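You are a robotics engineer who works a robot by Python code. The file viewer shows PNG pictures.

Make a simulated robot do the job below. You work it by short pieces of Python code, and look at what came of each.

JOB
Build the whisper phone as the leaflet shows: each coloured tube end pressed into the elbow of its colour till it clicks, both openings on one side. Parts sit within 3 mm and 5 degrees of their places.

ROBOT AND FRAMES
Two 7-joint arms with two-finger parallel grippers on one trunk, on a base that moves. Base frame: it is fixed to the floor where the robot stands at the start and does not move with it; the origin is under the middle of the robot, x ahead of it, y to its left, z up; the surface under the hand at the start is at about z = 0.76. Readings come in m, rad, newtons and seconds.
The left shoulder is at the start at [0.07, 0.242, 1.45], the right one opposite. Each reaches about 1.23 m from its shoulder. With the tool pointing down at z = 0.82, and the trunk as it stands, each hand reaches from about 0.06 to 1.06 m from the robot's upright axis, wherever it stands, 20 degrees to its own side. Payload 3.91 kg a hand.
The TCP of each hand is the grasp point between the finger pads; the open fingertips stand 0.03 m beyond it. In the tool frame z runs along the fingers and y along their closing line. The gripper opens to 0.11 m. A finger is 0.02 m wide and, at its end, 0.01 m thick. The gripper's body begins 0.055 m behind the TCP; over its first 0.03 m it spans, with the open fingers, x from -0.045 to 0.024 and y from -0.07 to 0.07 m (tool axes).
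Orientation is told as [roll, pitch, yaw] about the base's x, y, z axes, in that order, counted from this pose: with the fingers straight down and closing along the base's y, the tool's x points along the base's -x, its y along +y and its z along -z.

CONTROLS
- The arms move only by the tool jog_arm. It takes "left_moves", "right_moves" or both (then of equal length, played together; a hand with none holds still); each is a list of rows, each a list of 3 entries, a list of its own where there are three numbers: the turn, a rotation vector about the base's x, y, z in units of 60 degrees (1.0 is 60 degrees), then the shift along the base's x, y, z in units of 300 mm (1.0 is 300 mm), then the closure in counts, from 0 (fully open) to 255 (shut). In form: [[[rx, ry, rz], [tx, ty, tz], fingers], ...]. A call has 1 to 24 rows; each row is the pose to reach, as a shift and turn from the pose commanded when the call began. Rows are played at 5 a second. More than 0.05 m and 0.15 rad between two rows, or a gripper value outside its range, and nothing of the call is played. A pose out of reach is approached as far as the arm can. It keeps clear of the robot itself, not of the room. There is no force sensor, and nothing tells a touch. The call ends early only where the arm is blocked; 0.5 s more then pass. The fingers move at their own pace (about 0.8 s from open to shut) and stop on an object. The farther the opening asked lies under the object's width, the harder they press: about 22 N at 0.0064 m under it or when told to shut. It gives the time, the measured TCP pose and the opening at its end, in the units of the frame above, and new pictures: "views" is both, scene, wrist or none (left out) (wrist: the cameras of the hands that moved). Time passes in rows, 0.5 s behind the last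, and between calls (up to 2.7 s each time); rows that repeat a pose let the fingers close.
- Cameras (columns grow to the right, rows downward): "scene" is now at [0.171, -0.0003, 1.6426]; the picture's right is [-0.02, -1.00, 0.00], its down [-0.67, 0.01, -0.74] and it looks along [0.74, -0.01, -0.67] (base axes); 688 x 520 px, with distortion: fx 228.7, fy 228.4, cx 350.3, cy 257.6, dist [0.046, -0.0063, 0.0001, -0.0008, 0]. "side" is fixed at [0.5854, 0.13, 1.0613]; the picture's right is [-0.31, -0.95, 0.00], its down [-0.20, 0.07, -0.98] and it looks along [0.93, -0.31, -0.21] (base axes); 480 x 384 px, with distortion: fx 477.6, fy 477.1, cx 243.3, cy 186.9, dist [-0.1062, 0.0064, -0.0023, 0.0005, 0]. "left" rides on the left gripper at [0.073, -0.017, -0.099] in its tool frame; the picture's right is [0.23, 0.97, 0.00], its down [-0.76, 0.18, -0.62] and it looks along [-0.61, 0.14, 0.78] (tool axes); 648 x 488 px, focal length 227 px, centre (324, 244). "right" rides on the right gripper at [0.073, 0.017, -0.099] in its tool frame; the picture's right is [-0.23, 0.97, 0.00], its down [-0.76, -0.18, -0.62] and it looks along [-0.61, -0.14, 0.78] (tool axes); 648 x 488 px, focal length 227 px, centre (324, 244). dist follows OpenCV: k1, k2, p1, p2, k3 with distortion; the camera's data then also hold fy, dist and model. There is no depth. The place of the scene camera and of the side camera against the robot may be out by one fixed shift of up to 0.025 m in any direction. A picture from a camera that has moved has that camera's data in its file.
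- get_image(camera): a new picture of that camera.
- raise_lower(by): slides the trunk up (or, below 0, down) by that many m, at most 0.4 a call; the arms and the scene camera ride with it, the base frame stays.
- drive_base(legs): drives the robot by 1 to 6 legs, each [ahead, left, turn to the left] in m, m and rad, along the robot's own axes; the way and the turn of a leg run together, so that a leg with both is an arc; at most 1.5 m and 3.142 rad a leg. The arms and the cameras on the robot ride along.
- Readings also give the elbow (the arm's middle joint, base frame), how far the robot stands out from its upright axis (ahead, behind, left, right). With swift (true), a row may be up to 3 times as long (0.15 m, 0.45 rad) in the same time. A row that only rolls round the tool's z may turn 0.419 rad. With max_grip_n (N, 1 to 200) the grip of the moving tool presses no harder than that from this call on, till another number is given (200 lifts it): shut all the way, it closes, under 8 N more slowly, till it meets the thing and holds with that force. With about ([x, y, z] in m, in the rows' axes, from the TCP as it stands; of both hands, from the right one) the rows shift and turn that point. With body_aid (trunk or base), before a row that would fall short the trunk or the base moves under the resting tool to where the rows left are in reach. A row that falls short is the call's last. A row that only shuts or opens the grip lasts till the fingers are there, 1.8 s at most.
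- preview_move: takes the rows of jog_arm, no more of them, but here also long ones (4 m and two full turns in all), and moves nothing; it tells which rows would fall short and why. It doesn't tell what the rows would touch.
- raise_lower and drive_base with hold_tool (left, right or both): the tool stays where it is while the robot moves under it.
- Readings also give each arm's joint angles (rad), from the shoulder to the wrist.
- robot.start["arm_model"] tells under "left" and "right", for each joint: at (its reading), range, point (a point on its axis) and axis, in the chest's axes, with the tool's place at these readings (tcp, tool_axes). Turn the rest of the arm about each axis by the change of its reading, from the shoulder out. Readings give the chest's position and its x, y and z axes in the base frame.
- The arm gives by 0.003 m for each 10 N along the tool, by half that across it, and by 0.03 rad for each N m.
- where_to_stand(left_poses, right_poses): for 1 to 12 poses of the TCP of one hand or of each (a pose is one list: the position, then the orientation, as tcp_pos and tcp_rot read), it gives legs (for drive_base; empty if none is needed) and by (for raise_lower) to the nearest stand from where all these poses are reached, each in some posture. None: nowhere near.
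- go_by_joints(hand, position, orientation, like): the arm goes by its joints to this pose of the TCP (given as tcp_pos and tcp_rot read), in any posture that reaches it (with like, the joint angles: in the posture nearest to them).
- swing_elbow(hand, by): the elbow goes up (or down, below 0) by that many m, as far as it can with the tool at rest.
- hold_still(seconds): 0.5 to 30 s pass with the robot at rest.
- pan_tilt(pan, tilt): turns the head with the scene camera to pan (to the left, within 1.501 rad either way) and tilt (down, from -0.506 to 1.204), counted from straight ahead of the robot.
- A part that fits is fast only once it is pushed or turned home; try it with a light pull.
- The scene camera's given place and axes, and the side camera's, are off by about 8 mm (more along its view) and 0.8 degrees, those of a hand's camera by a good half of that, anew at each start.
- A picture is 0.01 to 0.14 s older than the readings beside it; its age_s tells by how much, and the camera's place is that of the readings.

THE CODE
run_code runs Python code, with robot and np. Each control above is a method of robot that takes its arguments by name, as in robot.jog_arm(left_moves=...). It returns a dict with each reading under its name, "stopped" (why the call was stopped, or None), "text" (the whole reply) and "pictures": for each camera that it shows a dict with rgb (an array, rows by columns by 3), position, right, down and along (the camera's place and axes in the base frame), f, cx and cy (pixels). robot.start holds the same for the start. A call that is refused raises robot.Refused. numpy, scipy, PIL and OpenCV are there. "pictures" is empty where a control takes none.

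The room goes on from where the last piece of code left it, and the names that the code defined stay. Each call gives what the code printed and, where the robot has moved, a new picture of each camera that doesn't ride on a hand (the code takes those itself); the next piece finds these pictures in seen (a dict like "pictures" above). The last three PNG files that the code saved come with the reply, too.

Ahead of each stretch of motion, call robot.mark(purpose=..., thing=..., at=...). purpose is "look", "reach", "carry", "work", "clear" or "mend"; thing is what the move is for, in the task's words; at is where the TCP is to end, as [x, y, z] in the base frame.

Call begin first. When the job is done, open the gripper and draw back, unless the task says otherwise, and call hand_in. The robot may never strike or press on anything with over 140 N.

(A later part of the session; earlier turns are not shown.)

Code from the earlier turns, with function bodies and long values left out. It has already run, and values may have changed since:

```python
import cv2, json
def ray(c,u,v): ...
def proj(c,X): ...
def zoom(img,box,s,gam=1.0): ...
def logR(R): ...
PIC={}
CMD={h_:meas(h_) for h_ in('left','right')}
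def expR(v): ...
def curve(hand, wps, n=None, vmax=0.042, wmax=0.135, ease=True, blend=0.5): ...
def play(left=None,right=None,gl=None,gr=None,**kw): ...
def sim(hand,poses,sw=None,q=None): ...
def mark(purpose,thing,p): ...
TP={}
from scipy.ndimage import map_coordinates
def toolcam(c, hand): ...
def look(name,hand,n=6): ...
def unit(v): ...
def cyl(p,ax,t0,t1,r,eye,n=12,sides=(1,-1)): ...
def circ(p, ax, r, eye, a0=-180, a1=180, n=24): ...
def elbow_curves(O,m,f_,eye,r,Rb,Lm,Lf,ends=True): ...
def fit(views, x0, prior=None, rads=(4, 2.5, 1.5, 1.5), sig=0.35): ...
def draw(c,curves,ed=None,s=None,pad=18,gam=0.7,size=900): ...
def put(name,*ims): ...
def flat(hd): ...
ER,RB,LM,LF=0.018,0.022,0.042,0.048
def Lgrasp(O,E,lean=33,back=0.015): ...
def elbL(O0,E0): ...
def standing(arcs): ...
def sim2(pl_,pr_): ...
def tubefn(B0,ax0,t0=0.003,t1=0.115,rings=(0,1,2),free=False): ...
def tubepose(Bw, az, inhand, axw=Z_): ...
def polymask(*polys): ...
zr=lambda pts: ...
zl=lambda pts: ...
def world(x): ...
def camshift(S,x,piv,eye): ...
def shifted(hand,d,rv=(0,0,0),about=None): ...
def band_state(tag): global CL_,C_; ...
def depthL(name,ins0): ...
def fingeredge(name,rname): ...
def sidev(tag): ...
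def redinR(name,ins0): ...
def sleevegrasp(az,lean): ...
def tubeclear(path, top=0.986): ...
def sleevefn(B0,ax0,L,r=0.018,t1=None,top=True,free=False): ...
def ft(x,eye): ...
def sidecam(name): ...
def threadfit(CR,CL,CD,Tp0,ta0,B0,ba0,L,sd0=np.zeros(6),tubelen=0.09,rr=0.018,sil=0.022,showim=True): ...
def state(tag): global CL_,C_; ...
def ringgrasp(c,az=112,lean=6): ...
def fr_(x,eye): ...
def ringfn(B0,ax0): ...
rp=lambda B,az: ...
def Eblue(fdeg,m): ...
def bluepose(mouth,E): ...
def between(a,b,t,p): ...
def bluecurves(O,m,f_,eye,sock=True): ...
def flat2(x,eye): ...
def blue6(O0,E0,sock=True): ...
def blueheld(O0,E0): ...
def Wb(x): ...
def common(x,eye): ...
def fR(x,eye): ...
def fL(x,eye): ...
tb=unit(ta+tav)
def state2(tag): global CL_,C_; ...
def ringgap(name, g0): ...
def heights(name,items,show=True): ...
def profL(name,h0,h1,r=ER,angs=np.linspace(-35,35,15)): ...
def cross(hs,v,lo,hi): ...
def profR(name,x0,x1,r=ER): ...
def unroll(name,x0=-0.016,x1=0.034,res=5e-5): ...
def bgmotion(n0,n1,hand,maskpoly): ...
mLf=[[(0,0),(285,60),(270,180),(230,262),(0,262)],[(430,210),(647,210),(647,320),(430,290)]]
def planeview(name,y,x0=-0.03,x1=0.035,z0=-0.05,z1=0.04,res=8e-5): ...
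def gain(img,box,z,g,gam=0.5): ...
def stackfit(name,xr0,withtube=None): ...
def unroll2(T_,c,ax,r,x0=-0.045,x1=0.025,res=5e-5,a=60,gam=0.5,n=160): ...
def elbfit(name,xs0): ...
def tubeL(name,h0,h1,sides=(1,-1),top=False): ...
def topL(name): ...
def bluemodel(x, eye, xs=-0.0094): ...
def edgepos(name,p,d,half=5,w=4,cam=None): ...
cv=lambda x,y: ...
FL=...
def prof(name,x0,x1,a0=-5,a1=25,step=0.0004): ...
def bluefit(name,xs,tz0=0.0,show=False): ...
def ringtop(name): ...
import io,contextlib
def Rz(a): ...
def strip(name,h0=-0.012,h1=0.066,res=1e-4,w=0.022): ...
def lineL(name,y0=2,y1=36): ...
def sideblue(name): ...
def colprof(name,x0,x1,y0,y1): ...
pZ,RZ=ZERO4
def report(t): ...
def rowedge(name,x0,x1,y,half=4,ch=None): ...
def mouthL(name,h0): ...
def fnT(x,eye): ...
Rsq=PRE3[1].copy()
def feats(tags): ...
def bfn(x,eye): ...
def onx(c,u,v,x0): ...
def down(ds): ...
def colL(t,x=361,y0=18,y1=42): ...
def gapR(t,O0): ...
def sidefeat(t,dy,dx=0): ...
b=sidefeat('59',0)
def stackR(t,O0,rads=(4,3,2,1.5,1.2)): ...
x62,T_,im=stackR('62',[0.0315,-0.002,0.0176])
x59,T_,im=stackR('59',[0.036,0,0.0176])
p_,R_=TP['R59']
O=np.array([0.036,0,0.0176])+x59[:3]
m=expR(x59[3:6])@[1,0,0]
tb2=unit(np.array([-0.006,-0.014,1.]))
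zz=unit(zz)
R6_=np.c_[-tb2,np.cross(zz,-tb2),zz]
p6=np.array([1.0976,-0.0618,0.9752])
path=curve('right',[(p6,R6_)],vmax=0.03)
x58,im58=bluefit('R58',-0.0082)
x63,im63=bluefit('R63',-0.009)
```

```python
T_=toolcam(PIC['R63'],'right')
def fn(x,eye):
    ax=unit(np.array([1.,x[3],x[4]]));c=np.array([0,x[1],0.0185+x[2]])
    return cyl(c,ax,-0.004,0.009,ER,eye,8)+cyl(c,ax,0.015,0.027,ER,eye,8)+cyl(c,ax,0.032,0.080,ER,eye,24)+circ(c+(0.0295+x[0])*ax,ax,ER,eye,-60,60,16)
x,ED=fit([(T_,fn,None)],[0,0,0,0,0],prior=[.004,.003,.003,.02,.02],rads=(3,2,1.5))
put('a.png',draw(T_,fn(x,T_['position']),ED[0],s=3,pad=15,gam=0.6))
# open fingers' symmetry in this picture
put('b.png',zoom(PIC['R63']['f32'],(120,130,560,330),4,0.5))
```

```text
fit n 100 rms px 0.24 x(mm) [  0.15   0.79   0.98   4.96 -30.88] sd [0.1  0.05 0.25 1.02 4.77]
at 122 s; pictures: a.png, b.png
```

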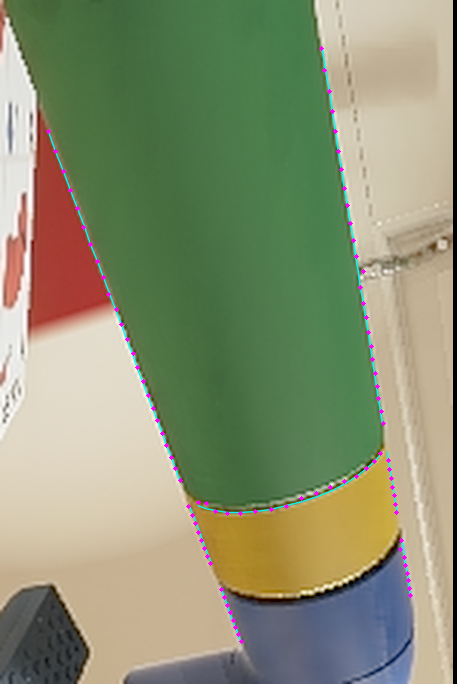

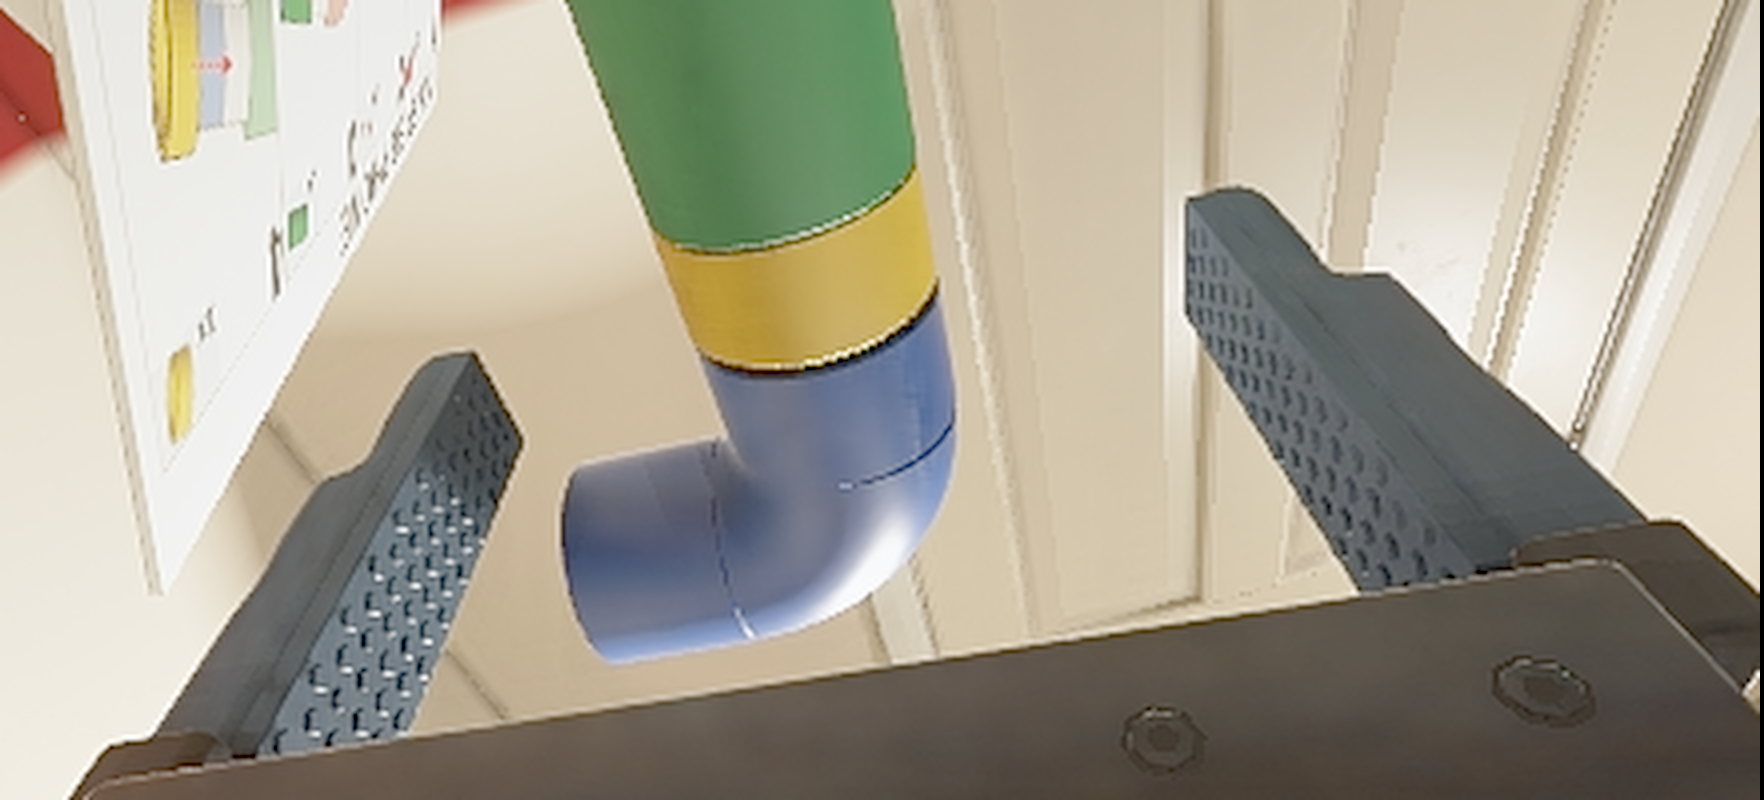

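```python
def onz_(c,u,v,z0):
    r=ray(c,u,v);o=c['position'];return o+(z0-o[2])/r[2]*r
for nm,(U,V) in dict(Ltop=(471,353),Lbot=(523,440),Rtop=(1187,198),Rbot=(1187,314)).items():
    u,v=120+(U+.5)/4-.5,130+(V+.5)/4-.5
    print(nm,np.round(onz_(T_,u,v,0.030)*1e3,1),np.round(onz_(T_,u,v,0.029)*1e3,1))
```

```text
Ltop [  9. -57.  30.] [  9.5 -56.4  29. ]
Lbot [ -9.6 -56.4  30. ] [ -8.9 -55.8  29. ]
Rtop [ 9.6 56.3 30. ] [10.1 56.  29. ]
Rbot [-10.2  56.7  30. ] [-9.5 56.4 29. ]
at 122 s; pictures: none, as the robot has not moved
```

```python
p7=p6+R6_@np.array([0.0005,0.0005,0])
r=play(right=[(p7,R6_)]*2,gr=255,max_grip_n=12)
state2('64')
bgmotion('L31','L64','left',mLf);feats(['62','63','64']);print(ringtop('R63'),ringtop('R64'))
put('b.png',np.vstack([unroll('R63'),unroll('R64')]))
for t in ['62','63','64']: print(t,np.round(colL(t)[:,2]).astype(int))
```

```text
t 125.3 stopped: None stand [ 0.782  0.313 -0.597  1.45 ]
  left [ 1.1123 -0.0447  0.8609] err [-0.4 -1.5  0.7] [ 0.05 -0.04  0.09] w 0.0351 q [ 0.129  0.394 -1.194  1.576 -2.532 -0.93  -0.393] sw 34 clr 0.025 table
  right [ 1.0976 -0.0627  0.9749] err [ 0.1 -1.4  0.2] [-0.12 -0.06 -0.14] w 0.0356 q [-0.391  0.679 -0.429  2.19  -0.557  0.122  0.942] sw 50 clr 0.106 table
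["right joints allow a turn about the tool's z of: [3.84, -4.712]"]
L31 L64 300 dp [-0.02  0.05  0.04] drot [ 0.   -0.02  0.01] med 0.03
    red bottom  red mouth       seam sleeve top   ring top   sleeve L   sleeve R     ring L     blue L     blue R
  62      2.26       1.69       1.07       1.48      -0.51      -0.74      -1.39      -1.28      -0.87      -0.19
  63      2.25       1.69       1.07       1.49      -0.51      -0.74      -1.60      -1.28      -0.87      -0.65
  64      2.25       2.37       1.07       1.91      -1.77      -0.85      -1.62      -1.30      -0.51       1.17
12.949999999999958 11.899999999999965
62 [77 77 77 77 77 77 77 77 77 77 76 76 77 76 75 77 70 20 14  1  0 44 73 36]
63 [74 73 74 74 74 74 74 73 74 73 73 73 73 73 71 73 67 19 13  1  0 45 63 36]
64 [20 19 19 18 18 19 19 18 17 15 15 15 12 12 14  9  4  2  3  2  1  0  8  6]
at 125 s; pictures: scene, side, o.png, b.png
```

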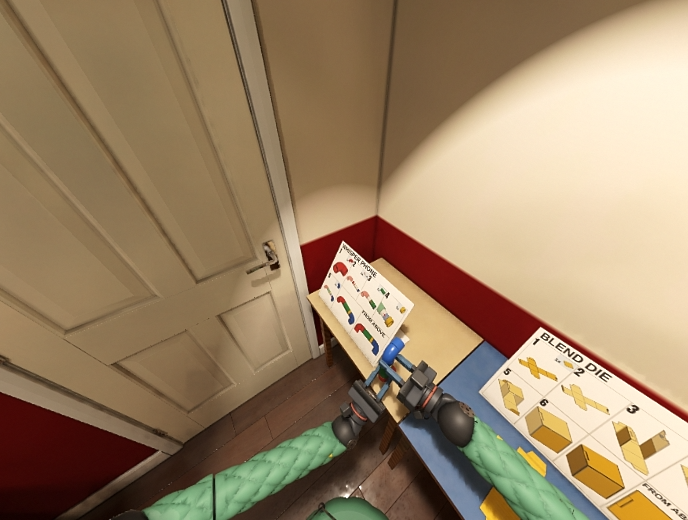

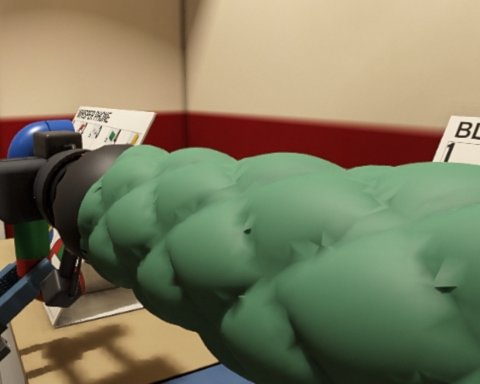

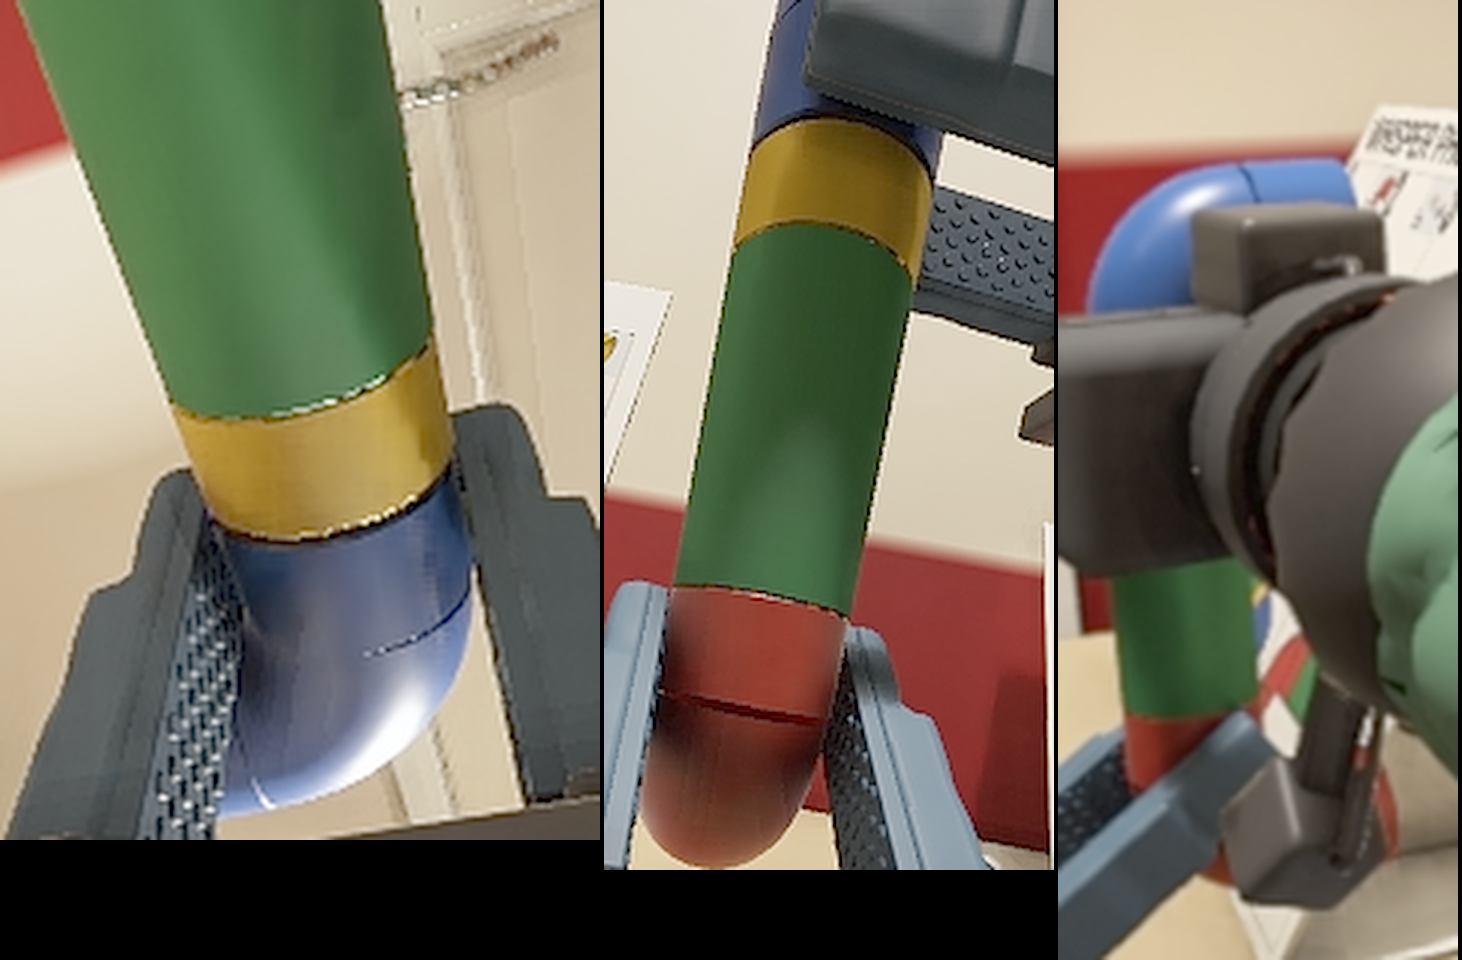

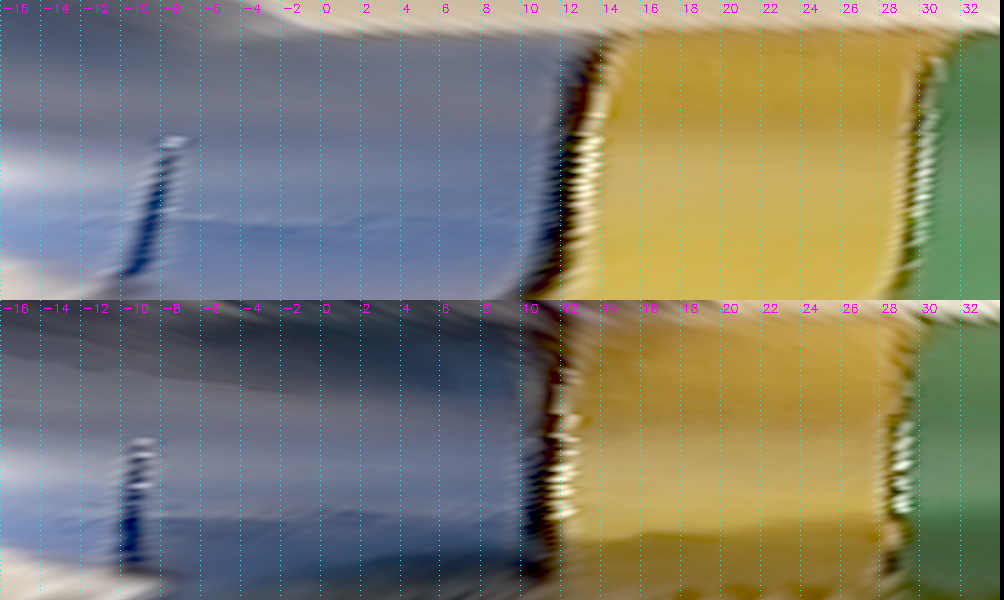

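```python
def leftdp(t):
    b=io.StringIO()
    with contextlib.redirect_stdout(b): bgmotion('L31','L'+t,'left',mLf)
    s=b.getvalue();return np.array([float(v) for v in s.split('dp [')[1].split(']')[0].split()]),s.strip()
def sleevetop(name):
    T_=toolcam(PIC[name],'right');arc=circ(np.array([0,0,0.0177]),np.array([1.,0,0]),ER,T_['position'],-25,25,21)[0]
    xs=np.arange(0.022,0.045,0.00005);v=np.array([map_coordinates(T_['f32'][...,0]-T_['f32'][...,1],proj(T_,arc+[x,0,0])[:,::-1].T,order=1).mean() for x in xs])
    th=(v[:40].mean()+v[-40:].mean())/2;return xs[np.argmax(v<th)]*1e3
print('64',ringtop('R64'),sleevetop('R64'))
mark('work','blue elbow: light pull to check the clicks',p7+0.005*tb2)
for tag,d in [('65',2.5),('66',3.8),('67',5.0)]:
    r=play(right=[(p7+d*1e-3*tb2,R6_)])
    look('R'+tag,'right');look('L'+tag,'left');dp,s=leftdp(tag);rt=ringtop('R'+tag)
    print(tag,d,'ring',rt,'sleeve',sleevetop('R'+tag),s)
    if rt>12.7 or dp[2]>1.1: break
put('b.png',np.vstack([unroll('R64'),unroll('R'+tag)]))
put('o.png',zoom(PIC['R'+tag]['f32'],(240,90,390,300),4,0.55),zoom(PIC['L'+tag]['f32'],(280,0,430,290),3,0.55))
```

```text
64 11.899999999999965 28.9500000000002
t 125.8 stopped: None stand [ 0.782  0.313 -0.598  1.45 ]
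  left [ 1.1122 -0.0448  0.8609] err [-0.4 -1.6  0.7] [0.04 0.02 0.19] w 0.0351 q [ 0.129  0.394 -1.194  1.576 -2.532 -0.932 -0.393] sw 34 clr 0.025 table
  right [ 1.0968 -0.0606  0.9776] err [-0.7  0.7  0.4] [-0.06 -0.07 -0.26] w 0.0356 q [-0.389  0.682 -0.429  2.196 -0.555  0.117  0.942] sw 50 clr 0.11 table
["right joints allow a turn about the tool's z of: [3.84, -4.712]"]
65 2.5 ring 14.24999999999995 sleeve 31.250000000000263 L31 L65 300 dp [-0.03 -0.11  0.02] drot [-0.   -0.01  0.  ] med 0.01
at 126 s; pictures: scene, side, b.png, o.png
```

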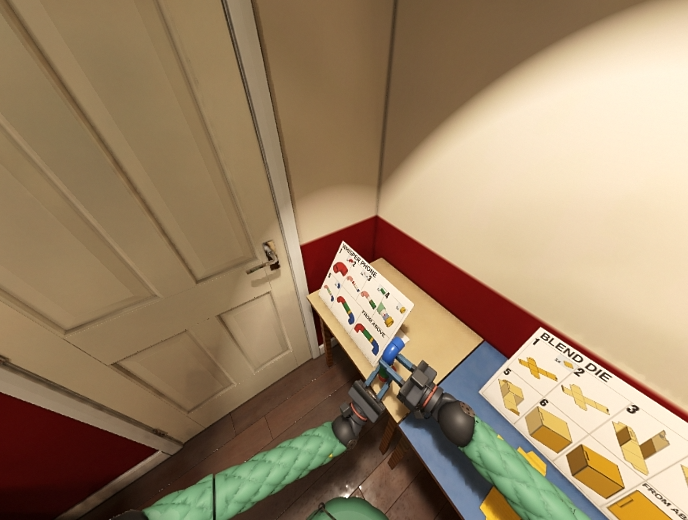

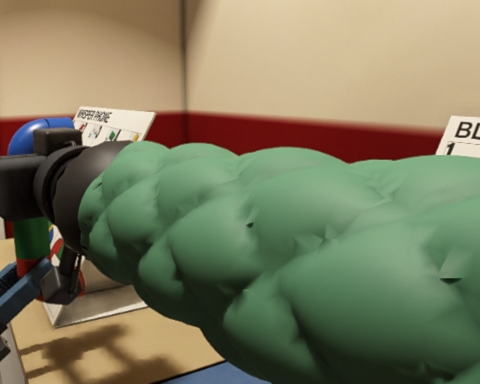

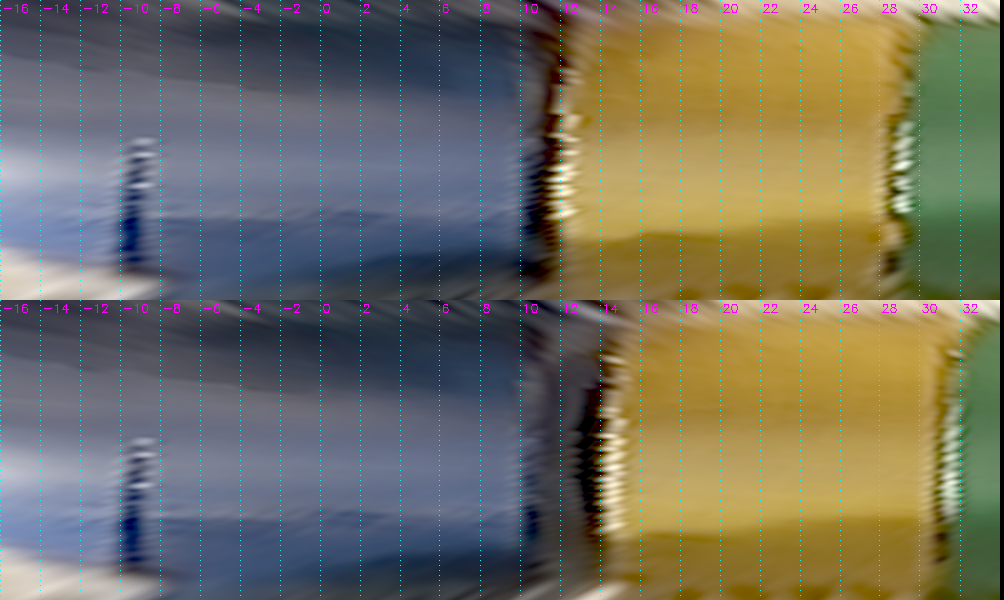

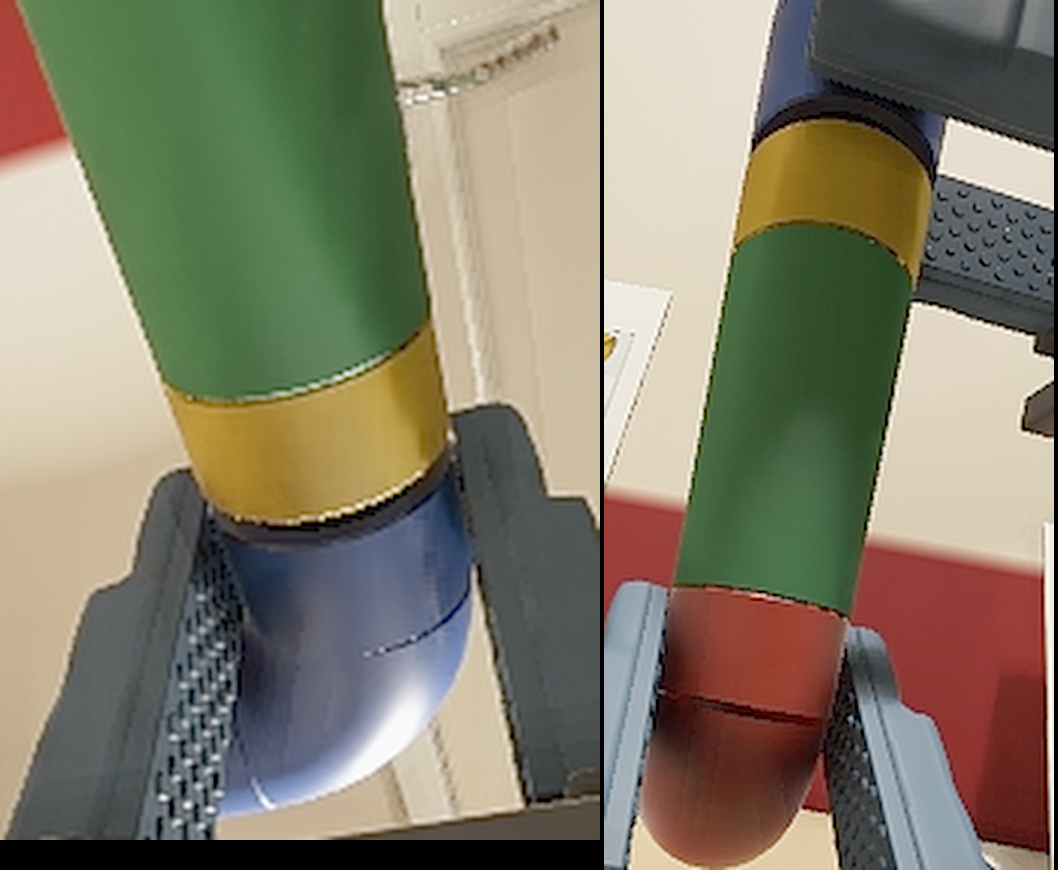

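```python
for t in ['11','13','14','15','16','17','18','19','20','21','22','23','25','26','27','28']:
    try:
        dp,s=leftdp(t)
    except Exception as e: s=str(e)
    print(t,'L',np.round(TP['L'+t][0],4) if 'L'+t in TP else None,'R',np.round(TP['R'+t][0],4) if 'R'+t in TP else None,s)
put('a.png',*[zoom(PIC['L'+t]['f32'],(285,0,425,290),1.9,0.6) for t in ['13','14','15','16','17','18','19']])
put('b.png',zoom(PIC['R65']['f32'],(280,190,365,240),10,0.45),zoom(PIC['L65']['f32'],(325,20,405,70),10,0.45))
```

```text
11 L [ 1.1134 -0.0443  0.8599] R [ 1.0738 -0.4521  0.8466] L31 L11 297 dp [-0.08 -0.28  0.48] drot [ 0.   -0.03  0.  ] med 0.04
13 L [ 1.1133 -0.0441  0.8594] R [ 1.1154 -0.0578  0.9832] L31 L13 296 dp [ 0.01 -0.09  0.05] drot [-0.01  0.01 -0.01] med 0.01
14 L [ 1.1127 -0.0431  0.8593] R [ 1.116  -0.0545  0.963 ] L31 L14 295 dp [ 0.61  0.98 -0.56] drot [-0.12  0.11  0.09] med 0.05
15 L [ 1.1132 -0.0432  0.8573] R [ 1.1161 -0.0552  0.9498] L31 L15 297 dp [ 0.42  1.4  -2.87] drot [0.12 0.3  0.07] med 0.05
16 L [ 1.113  -0.0424  0.8556] R [ 1.1146 -0.0557  0.9487] L31 L16 297 dp [ 0.1   1.57 -4.38] drot [0.33 0.24 0.06] med 0.05
17 L [ 1.1144 -0.0443  0.8626] R [ 1.1159 -0.0569  0.9559] L31 L17 295 dp [ 0.5  -0.04  2.16] drot [-0.29  0.32  0.08] med 0.05
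18 L [ 1.1134 -0.0451  0.8604] R [ 1.065  -0.1533  0.8162] L31 L18 294 dp [-0.06 -0.08  0.01] drot [-0.01 -0.01  0.  ] med 0.01
19 L [ 1.1134 -0.0451  0.8604] R [ 1.0649 -0.1525  0.8165] L31 L19 294 dp [-0.02 -0.   -0.03] drot [-0.01 -0.01 -0.  ] med 0.01
20 L [ 1.1129 -0.0454  0.8606] R [ 1.112  -0.0581  1.0495] L31 L20 299 dp [-0.37 -0.38  0.19] drot [ 0.01 -0.01 -0.01] med 0.04
21 L [ 1.1134 -0.0451  0.8604] R [ 1.1112 -0.058   1.0314] L31 L21 298 dp [ 0.21 -0.13 -0.03] drot [-0.01  0.08  0.  ] med 0.05
22 L [ 1.1138 -0.0447  0.8591] R [ 1.1123 -0.0579  0.941 ] L31 L22 296 dp [ 0.23  0.12 -0.87] drot [0.09 0.16 0.01] med 0.04
23 L [ 1.1129 -0.0443  0.8592] R [ 1.3732 -0.4289  0.8326] L31 L23 300 dp [-0.17 -0.01  0.02] drot [-0.01 -0.   -0.01] med 0.02
25 L [ 1.1128 -0.0445  0.8591] R [ 1.1101 -0.0561  1.0226] L31 L25 298 dp [-0.33 -0.24  0.02] drot [ 0.01 -0.02 -0.01] med 0.04
26 L [ 1.1131 -0.0444  0.8591] R [ 1.1147 -0.0556  1.0108] L31 L26 298 dp [-0.11 -0.12  0.01] drot [-0.01  0.   -0.  ] med 0.02
27 L [ 1.1129 -0.0442  0.8598] R [ 1.1146 -0.0576  0.9791] L31 L27 297 dp [-0.1   0.03 -1.07] drot [ 0.23  0.07 -0.01] med 0.04
28 L [ 1.1136 -0.0441  0.8601] R [ 1.0852 -0.2928  0.8445] L31 L28 294 dp [-0.21  0.11  0.11] drot [-0.   -0.01  0.  ] med 0.04
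at 126 s; pictures: a.png, b.png
```

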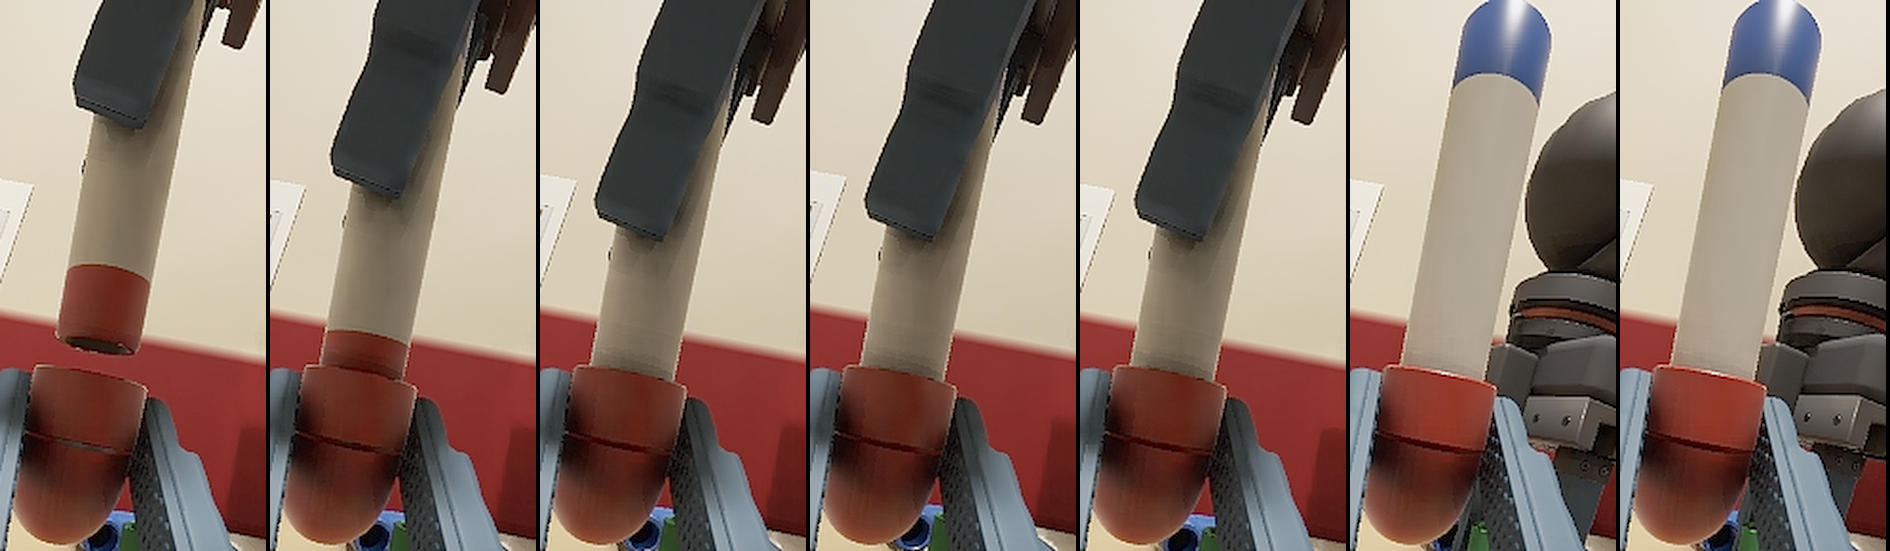

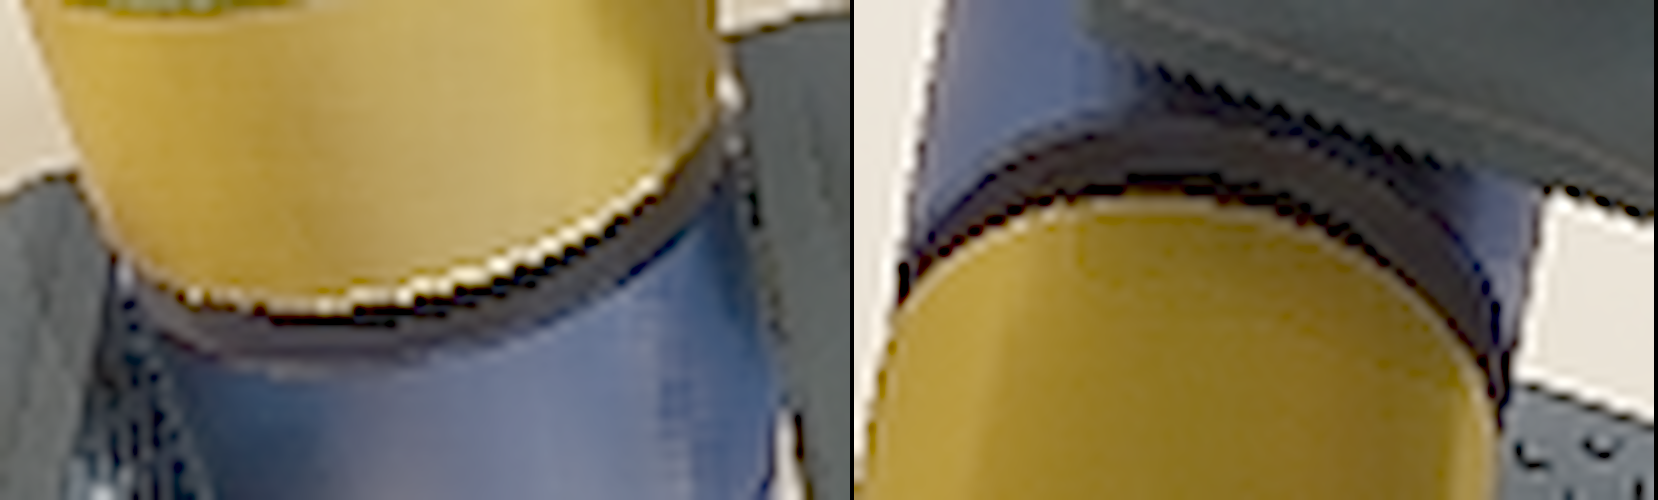

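```python
def tubeedges(t,ys):
    out=[]
    for y in ys:
        xl=311+(190-y)*0.178;xr=353.5+(195-y)*0.190
        out.append((xl+edgepos('L'+t,(xl,y),(1,0.17),4,2),xr+edgepos('L'+t,(xr,y),(1,0.17),4,2)))
    return np.array(out)
ys=[186,178,170,160,150,140,132]
ref=tubeedges('19',ys);print(np.round(ref,1).T)
for t in ['14','15','16','17','18','20','21']:
    e=tubeedges(t,ys)-ref;print(t,'L',np.round(e[:,0],2),'R',np.round(e[:,1],2))
put('a.png',*[zoom(PIC['L'+t]['f32'],(300,110,375,215),5,0.8) for t in ['14','15','16','17','19']])
```

```text
[[311.6 313.2 314.6 317.1 318.7 320.7 322.3]
 [357.7 359.5 360.8 362.8 364.9 366.9 368.5]]
14 L [-0.48 -0.62 -0.8  -0.76 -0.56 -0.76 -0.8 ] R [-0.14 -1.82 -0.75 -0.81 -0.93 -0.95 -0.93]
15 L [-0.06 -0.06 -0.05 -0.1  -0.04 -0.09 -1.54] R [ 0.14  0.04 -0.25 -0.25 -0.3  -0.21 -0.17]
16 L [-0.07 -0.07 -0.05 -0.15 -0.   -0.07 -1.56] R [ 0.13 -0.   -0.28 -0.21 -0.28 -0.2  -0.16]
17 L [-0.05 -0.06  1.04 -0.3   0.03 -0.09 -1.56] R [ 0.11 -0.74 -0.28 -0.23 -0.33 -0.27 -0.28]
18 L [-0.   -0.    0.01 -0.    0.    0.01  0.04] R [-0. -0.  0. -0. -0. -0. -0.]
20 L [-0.01 -0.02 -0.01  0.    0.03  0.02  0.04] R [ 0.1   0.17 -0.26 -0.21 -0.19 -0.15 -0.13]
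21 L [-0.01 -0.07 -0.04 -0.07  0.01 -0.04 -0.02] R [ 0.12  0.1  -0.28 -0.25 -0.27 -0.22 -0.16]
at 126 s; pictures: a.png
```

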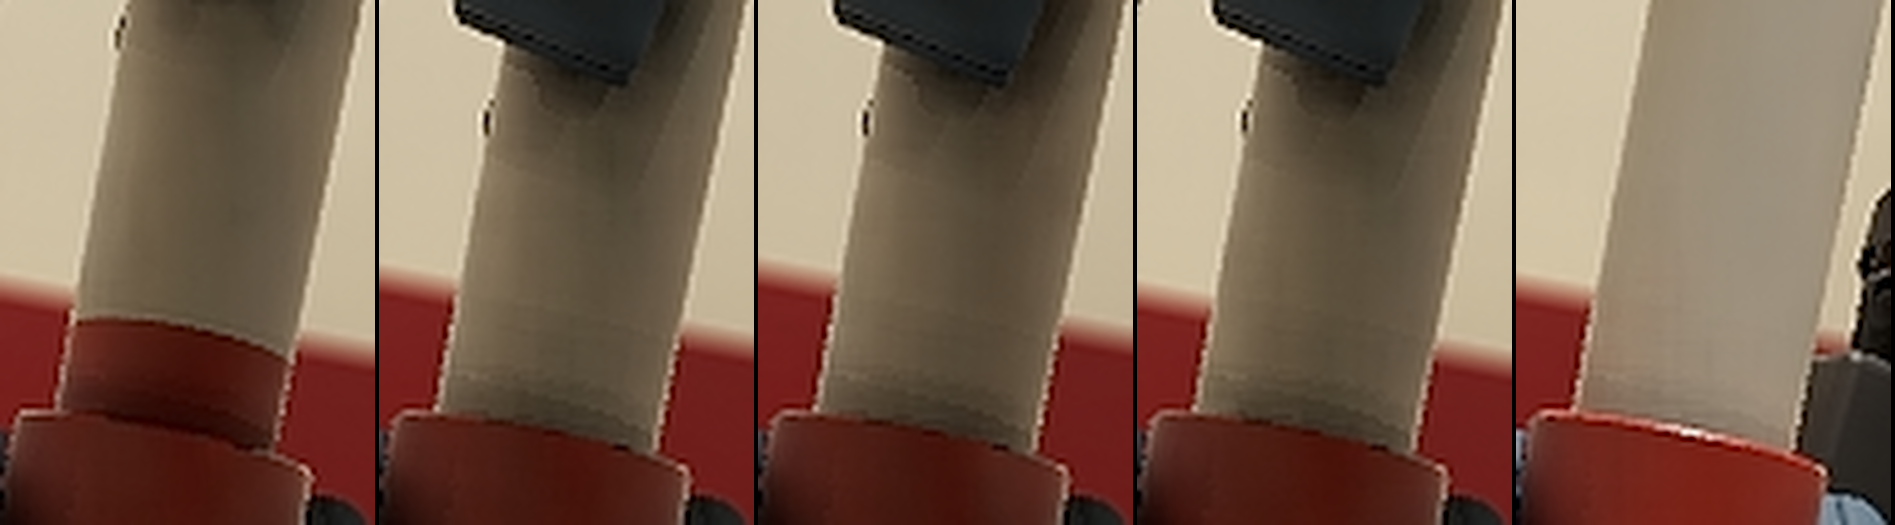

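```python
zL=CMD['left'][1][:,2]
def wrench(t):
    dp,s=leftdp(t);dr=np.array([float(v) for v in s.split('drot [')[1].split(']')[0].split()])
    F=(dp-0.5*zL*(zL@dp))/0.15;M=np.radians(dr)/0.03
    Mr=M-np.cross([0.002,-0.013,0.015],F);Mb=M-np.cross([0.002,-0.013,0.115],F)
    return F,Mr,Mb
tags=[k[1:] for k in PIC if k[0]=='L' and k[1:3].isdigit() and int(k[1:3])>=31]
for t in tags:
    F,Mr,Mb=wrench(t)
    try: rt=ringtop('R'+t)
    except Exception: rt=np.nan
    print('%4s Rz %.4f ring %5.2f  F %s  Mred %s Mblue %s'%(t,TP['R'+t][0][2],rt,np.round(F,1),np.round(Mr,2),np.round(Mb,2)))
```

```text
31 Rz 1.0038 ring  6.00  F [0. 0. 0.]  Mred [ 0. -0.  0.] Mblue [ 0. -0.  0.]
  32 Rz 0.9889 ring  6.00  F [ 0.3 -0.1 -0.4]  Mred [ 0.01 -0.01 -0.01] Mblue [-0.   -0.05 -0.01]
  33 Rz 0.9723 ring 11.35  F [  0.4  -1.2 -19.5]  Mred [ 0.04 -0.    0.04] Mblue [-0.07 -0.04  0.04]
  34 Rz 0.9803 ring 14.45  F [-1.2 -1.2  2.5]  Mred [-0.01 -0.01  0.  ] Mblue [-0.13  0.12  0.  ]
  35 Rz 0.9803 ring 14.45  F [-1.2 -1.1  2.6]  Mred [-0.01 -0.01  0.  ] Mblue [-0.13  0.12  0.  ]
  36 Rz 0.9703 ring 10.15  F [  0.9  -1.7 -26.4]  Mred [ 0.04  0.03 -0.01] Mblue [-0.12 -0.06 -0.01]
  37 Rz 0.9787 ring  8.15  F [-0.3 -0.6  2.8]  Mred [-0.01 -0.   -0.01] Mblue [-0.07  0.03 -0.01]
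  38 Rz 0.9792 ring 14.25  F [ 0.6 -0.3 -1.2]  Mred [-0.01 -0.02 -0.01] Mblue [-0.04 -0.08 -0.01]
  39 Rz 0.9825 ring 16.40  F [-0.4 -3.2  1.1]  Mred [-0.03  0.    0.01] Mblue [-0.35  0.05  0.01]
  40 Rz 0.9753 ring 12.50  F [  1.1  -1.2 -13.3]  Mred [-0.11 -0.02 -0.01] Mblue [-0.23 -0.12 -0.01]
  41 Rz 0.9731 ring 11.85  F [ -0.8  -1.1 -24. ]  Mred [-0.08 -0.04  0.01] Mblue [-0.19  0.03  0.01]
  42 Rz 0.9819 ring 15.85  F [-0.4 -0.2  1.8]  Mred [ 0.   -0.    0.01] Mblue [-0.02  0.03  0.01]
  43 Rz 0.9821 ring 15.90  F [ 1.  -0.6 -0.9]  Mred [ 0.03 -0.02 -0.02] Mblue [-0.03 -0.12 -0.02]
  44 Rz 0.9744 ring 13.25  F [  0.1   0.1 -19.4]  Mred [ 0.07 -0.02  0.01] Mblue [ 0.08 -0.04  0.01]
  45 Rz 0.9784 ring 13.20  F [-0.8 -0.2 -1.3]  Mred [0.08 0.04 0.02] Mblue [0.06 0.12 0.02]
  46 Rz 0.9798 ring 13.85  F [-1.8  0.9  2. ]  Mred [-0.    0.01  0.01] Mblue [0.09 0.19 0.01]
  47 Rz 0.9814 ring 16.40  F [-2.5  0.6  1.4]  Mred [0.   0.03 0.03] Mblue [0.06 0.28 0.03]
 48a Rz 0.9794 ring 15.60  F [-1.8  0.4 -2.1]  Mred [-0.01  0.01 -0.  ] Mblue [ 0.03  0.19 -0.  ]
 48b Rz 0.9793 ring 15.55  F [-0.5  0.3 -4.3]  Mred [-0.   -0.01 -0.  ] Mblue [ 0.03  0.04 -0.  ]
 48c Rz 0.9791 ring 15.40  F [ 0.1  0.7 -5.2]  Mred [-0.01 -0.02 -0.01] Mblue [ 0.06 -0.03 -0.01]
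 48d Rz 0.9774 ring 13.95  F [ 1.2  0.7 -5.9]  Mred [ 0.06 -0.01  0.  ] Mblue [ 0.12 -0.12  0.  ]
 48e Rz 0.9769 ring 13.85  F [ 1.   0.3 -8.5]  Mred [0.05 0.   0.  ] Mblue [ 0.08 -0.1   0.  ]
 48f Rz 0.9762 ring 14.05  F [ -0.6  -0.5 -11.8]  Mred [ 0.07 -0.01  0.03] Mblue [0.02 0.05 0.03]
  49 Rz 0.9762 ring 14.10  F [ -0.5  -0.5 -11.8]  Mred [ 0.07 -0.01  0.03] Mblue [0.02 0.04 0.03]
  50 Rz 0.9799 ring 15.70  F [-1.5  1.  -1.7]  Mred [-0.01 -0.   -0.01] Mblue [ 0.1   0.14 -0.01]
  51 Rz 0.9940 ring  6.00  F [-1.1 -0.6 -0.2]  Mred [-0.02 -0.01  0.01] Mblue [-0.08  0.1   0.01]
  52 Rz 0.9740 ring 13.05  F [ -0.1   1.  -20.6]  Mred [0.04 0.05 0.04] Mblue [0.15 0.05 0.04]
  53 Rz 0.9769 ring 13.10  F [-0.9  0.6 -8.5]  Mred [ 0.08  0.02 -0.  ] Mblue [ 0.14  0.11 -0.  ]
  54 Rz 0.9784 ring 14.15  F [-1.9  1.3  0. ]  Mred [ 0.03 -0.01 -0.02] Mblue [ 0.16  0.18 -0.02]
  55 Rz 0.9789 ring 14.15  F [-1.8  1.8  2.1]  Mred [0.04 0.01 0.02] Mblue [0.22 0.19 0.02]
  56 Rz 0.9789 ring 14.15  F [-1.7  1.8  1.9]  Mred [0.04 0.01 0.01] Mblue [0.22 0.18 0.01]
  57 Rz 0.9789 ring 14.00  F [-1.7  0.8  1.3]  Mred [0.   0.01 0.01] Mblue [0.08 0.18 0.01]
  58 Rz 0.9808 ring 15.90  F [-0.8  1.6  0.6]  Mred [0.03 0.01 0.01] Mblue [0.19 0.09 0.01]
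  59 Rz 1.0455 ring  6.00  F [ 0.  -0.1 -0.5]  Mred [-0.   -0.01 -0.01] Mblue [-0.01 -0.01 -0.01]
  60 Rz 1.0263 ring  6.00  F [  0.5   1.1 -20.8]  Mred [ 0.07  0.13 -0.02] Mblue [ 0.18  0.08 -0.02]
  61 Rz 1.0233 ring  6.00  F [ -1.2   2.9 -29.6]  Mred [ 0.04  0.09 -0.01] Mblue [ 0.33  0.21 -0.01]
  62 Rz 1.0391 ring  6.00  F [ 0.5 -0.4 -0.7]  Mred [-0.01 -0.01 -0.01] Mblue [-0.05 -0.06 -0.01]
  63 Rz 0.9756 ring 12.95  F [ 0.1  0.6 -0.1]  Mred [ 0.01 -0.01 -0.  ] Mblue [ 0.07 -0.02 -0.  ]
  64 Rz 0.9748 ring 11.90  F [-0.1  0.3  0.3]  Mred [ 0.01 -0.01  0.01] Mblue [0.04 0.   0.01]
  65 Rz 0.9773 ring 14.25  F [-0.2 -0.5 -0. ]  Mred [-0.01 -0.    0.  ] Mblue [-0.05  0.02  0.  ]
at 126 s; pictures: none, as the robot has not moved
```

```python
for t in tags:
    F,Mr,Mb=wrench(t);s=lineL('L'+t);rr=edgepos('L'+t,cv(947,128),(1,0.19),3,3)
    print('%4s ring %5.2f  blueL %6.2f slope %6.1f  R %5.2f | sleeveTop %5.2f ringTop %5.2f | F %s Mred %s'%(t,ringtop('R'+t),s[0],s[1]*1e3,rr,edgepos('L'+t,*FL['sleeve top']),edgepos('L'+t,*FL['ring top']),np.round(F,1),np.round(Mr,2)))
```

```text
31 ring  6.00  blueL   0.53 slope  -12.9  R -0.32 | sleeveTop -2.29 ringTop -1.14 | F [0. 0. 0.] Mred [ 0. -0.  0.]
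  32 ring  6.00  blueL  -0.87 slope   97.1  R -0.51 | sleeveTop -2.18 ringTop -0.43 | F [ 0.3 -0.1 -0.4] Mred [ 0.01 -0.01 -0.01]
  33 ring 11.35  blueL  -0.76 slope  -33.3  R  0.64 | sleeveTop -2.03 ringTop  0.27 | F [  0.4  -1.2 -19.5] Mred [ 0.04 -0.    0.04]
  34 ring 14.45  blueL  -0.94 slope  -25.4  R  0.47 | sleeveTop -2.07 ringTop  0.09 | F [-1.2 -1.2  2.5] Mred [-0.01 -0.01  0.  ]
  35 ring 14.45  blueL  -0.94 slope  -25.4  R  0.48 | sleeveTop -2.08 ringTop  0.10 | F [-1.2 -1.1  2.6] Mred [-0.01 -0.01  0.  ]
  36 ring 10.15  blueL  -0.68 slope  -31.9  R  0.50 | sleeveTop -2.12 ringTop  0.11 | F [  0.9  -1.7 -26.4] Mred [ 0.04  0.03 -0.01]
  37 ring  8.15  blueL  -2.26 slope   10.1  R -1.57 | sleeveTop  0.13 ringTop  0.34 | F [-0.3 -0.6  2.8] Mred [-0.01 -0.   -0.01]
  38 ring 14.25  blueL  -0.37 slope  -30.5  R  0.77 | sleeveTop -1.55 ringTop  0.34 | F [ 0.6 -0.3 -1.2] Mred [-0.01 -0.02 -0.01]
  39 ring 16.40  blueL  -0.77 slope  -17.8  R  0.79 | sleeveTop -2.27 ringTop -1.26 | F [-0.4 -3.2  1.1] Mred [-0.03  0.    0.01]
  40 ring 12.50  blueL  -0.63 slope  -26.4  R  0.89 | sleeveTop -2.24 ringTop -1.23 | F [  1.1  -1.2 -13.3] Mred [-0.11 -0.02 -0.01]
  41 ring 11.85  blueL  -0.23 slope  -30.6  R  0.94 | sleeveTop -2.28 ringTop -1.25 | F [ -0.8  -1.1 -24. ] Mred [-0.08 -0.04  0.01]
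  42 ring 15.85  blueL  -0.73 slope  -18.4  R  0.54 | sleeveTop -1.32 ringTop  0.45 | F [-0.4 -0.2  1.8] Mred [ 0.   -0.    0.01]
  43 ring 15.90  blueL  -0.49 slope  -22.5  R  0.41 | sleeveTop -0.59 ringTop  1.50 | F [ 1.  -0.6 -0.9] Mred [ 0.03 -0.02 -0.02]
  44 ring 13.25  blueL  -0.61 slope  -39.3  R  0.77 | sleeveTop -1.49 ringTop  0.48 | F [  0.1   0.1 -19.4] Mred [ 0.07 -0.02  0.01]
  45 ring 13.20  blueL  -1.20 slope  -34.7  R -0.01 | sleeveTop -1.48 ringTop  0.50 | F [-0.8 -0.2 -1.3] Mred [0.08 0.04 0.02]
  46 ring 13.85  blueL  -1.57 slope  -28.5  R -0.01 | sleeveTop -1.38 ringTop  0.40 | F [-1.8  0.9  2. ] Mred [-0.    0.01  0.01]
  47 ring 16.40  blueL  -1.37 slope  -26.3  R  0.40 | sleeveTop -1.39 ringTop  0.38 | F [-2.5  0.6  1.4] Mred [0.   0.03 0.03]
 48a ring 15.60  blueL   0.24 slope  -38.4  R  1.71 | sleeveTop -1.40 ringTop  0.42 | F [-1.8  0.4 -2.1] Mred [-0.01  0.01 -0.  ]
 48b ring 15.55  blueL   0.21 slope  -40.4  R  1.64 | sleeveTop -1.39 ringTop  0.42 | F [-0.5  0.3 -4.3] Mred [-0.   -0.01 -0.  ]
 48c ring 15.40  blueL   0.02 slope  -38.6  R  1.43 | sleeveTop -1.39 ringTop  0.41 | F [ 0.1  0.7 -5.2] Mred [-0.01 -0.02 -0.01]
 48d ring 13.95  blueL  -0.56 slope  -34.8  R  0.98 | sleeveTop -1.70 ringTop  0.28 | F [ 1.2  0.7 -5.9] Mred [ 0.06 -0.01  0.  ]
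 48e ring 13.85  blueL  -0.65 slope  -35.3  R  0.94 | sleeveTop -1.73 ringTop  0.28 | F [ 1.   0.3 -8.5] Mred [0.05 0.   0.  ]
 48f ring 14.05  blueL  -0.33 slope  -38.4  R  1.17 | sleeveTop -1.65 ringTop  0.28 | F [ -0.6  -0.5 -11.8] Mred [ 0.07 -0.01  0.03]
  49 ring 14.10  blueL  -0.33 slope  -38.5  R  1.17 | sleeveTop -1.66 ringTop  0.29 | F [ -0.5  -0.5 -11.8] Mred [ 0.07 -0.01  0.03]
  50 ring 15.70  blueL   0.25 slope  -38.6  R  1.74 | sleeveTop -1.66 ringTop  0.35 | F [-1.5  1.  -1.7] Mred [-0.01 -0.   -0.01]
  51 ring  6.00  blueL   0.67 slope   73.4  R -1.85 | sleeveTop -1.38 ringTop  0.41 | F [-1.1 -0.6 -0.2] Mred [-0.02 -0.01  0.01]
  52 ring 13.05  blueL  -0.94 slope  -35.3  R  0.75 | sleeveTop -1.35 ringTop  0.44 | F [ -0.1   1.  -20.6] Mred [0.04 0.05 0.04]
  53 ring 13.10  blueL  -0.88 slope  -36.0  R  0.76 | sleeveTop -1.30 ringTop  0.44 | F [-0.9  0.6 -8.5] Mred [ 0.08  0.02 -0.  ]
  54 ring 14.15  blueL   0.65 slope  -40.8  R  1.96 | sleeveTop -1.34 ringTop  0.39 | F [-1.9  1.3  0. ] Mred [ 0.03 -0.01 -0.02]
  55 ring 14.15  blueL   0.67 slope  -39.9  R  1.76 | sleeveTop -1.35 ringTop  0.39 | F [-1.8  1.8  2.1] Mred [0.04 0.01 0.02]
  56 ring 14.15  blueL   0.67 slope  -39.9  R  1.76 | sleeveTop -1.35 ringTop  0.39 | F [-1.7  1.8  1.9] Mred [0.04 0.01 0.01]
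  57 ring 14.00  blueL   0.74 slope  -41.8  R  1.80 | sleeveTop -1.36 ringTop  0.39 | F [-1.7  0.8  1.3] Mred [0.   0.01 0.01]
  58 ring 15.90  blueL   0.56 slope  -36.9  R  1.71 | sleeveTop -1.37 ringTop  0.36 | F [-0.8  1.6  0.6] Mred [0.03 0.01 0.01]
  59 ring  6.00  blueL   0.28 slope  -21.9  R  0.90 | sleeveTop -2.35 ringTop -1.15 | F [ 0.  -0.1 -0.5] Mred [-0.   -0.01 -0.01]
  60 ring  6.00  blueL  -0.65 slope  -16.7  R -0.05 | sleeveTop -2.34 ringTop -0.63 | F [  0.5   1.1 -20.8] Mred [ 0.07  0.13 -0.02]
  61 ring  6.00  blueL  -1.38 slope  -15.1  R -1.30 | sleeveTop  0.46 ringTop  2.30 | F [ -1.2   2.9 -29.6] Mred [ 0.04  0.09 -0.01]
  62 ring  6.00  blueL  -0.77 slope  -21.2  R -0.41 | sleeveTop  1.48 ringTop -0.51 | F [ 0.5 -0.4 -0.7] Mred [-0.01 -0.01 -0.01]
  63 ring 12.95  blueL  -0.77 slope  -21.0  R -0.73 | sleeveTop  1.49 ringTop -0.51 | F [ 0.1  0.6 -0.1] Mred [ 0.01 -0.01 -0.  ]
  64 ring 11.90  blueL  -0.37 slope  -24.8  R -0.76 | sleeveTop  1.91 ringTop -1.77 | F [-0.1  0.3  0.3] Mred [ 0.01 -0.01  0.01]
  65 ring 14.25  blueL  -0.45 slope  -15.8  R -0.80 | sleeveTop  2.00 ringTop  1.69 | F [-0.2 -0.5 -0. ] Mred [-0.01 -0.    0.  ]
at 126 s; pictures: none, as the robot has not moved
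```

```python
def gz(t): 
    im=zoom(PIC['R'+t]['f32'],(282,190,362,242),6,0.4).copy();cv2.putText(im,t,(5,25),0,0.9,(255,0,255),2);return im
put('a.png',np.vstack([np.hstack([gz(t) for t in row]) for row in (['34','39','42','43'],['47','48a','50','51'],['58','65','53','64'])]))
def gl_(t): 
    im=zoom(PIC['L'+t]['f32'],(325,0,405,62),6,0.4).copy();cv2.putText(im,t,(5,25),0,0.9,(255,0,255),2);return im
put('b.png',np.vstack([np.hstack([gl_(t) for t in row]) for row in (['34','39','42','43'],['47','48a','50','51'],['58','65','53','64'])]))
```

```text
at 126 s; pictures: a.png, b.png
```

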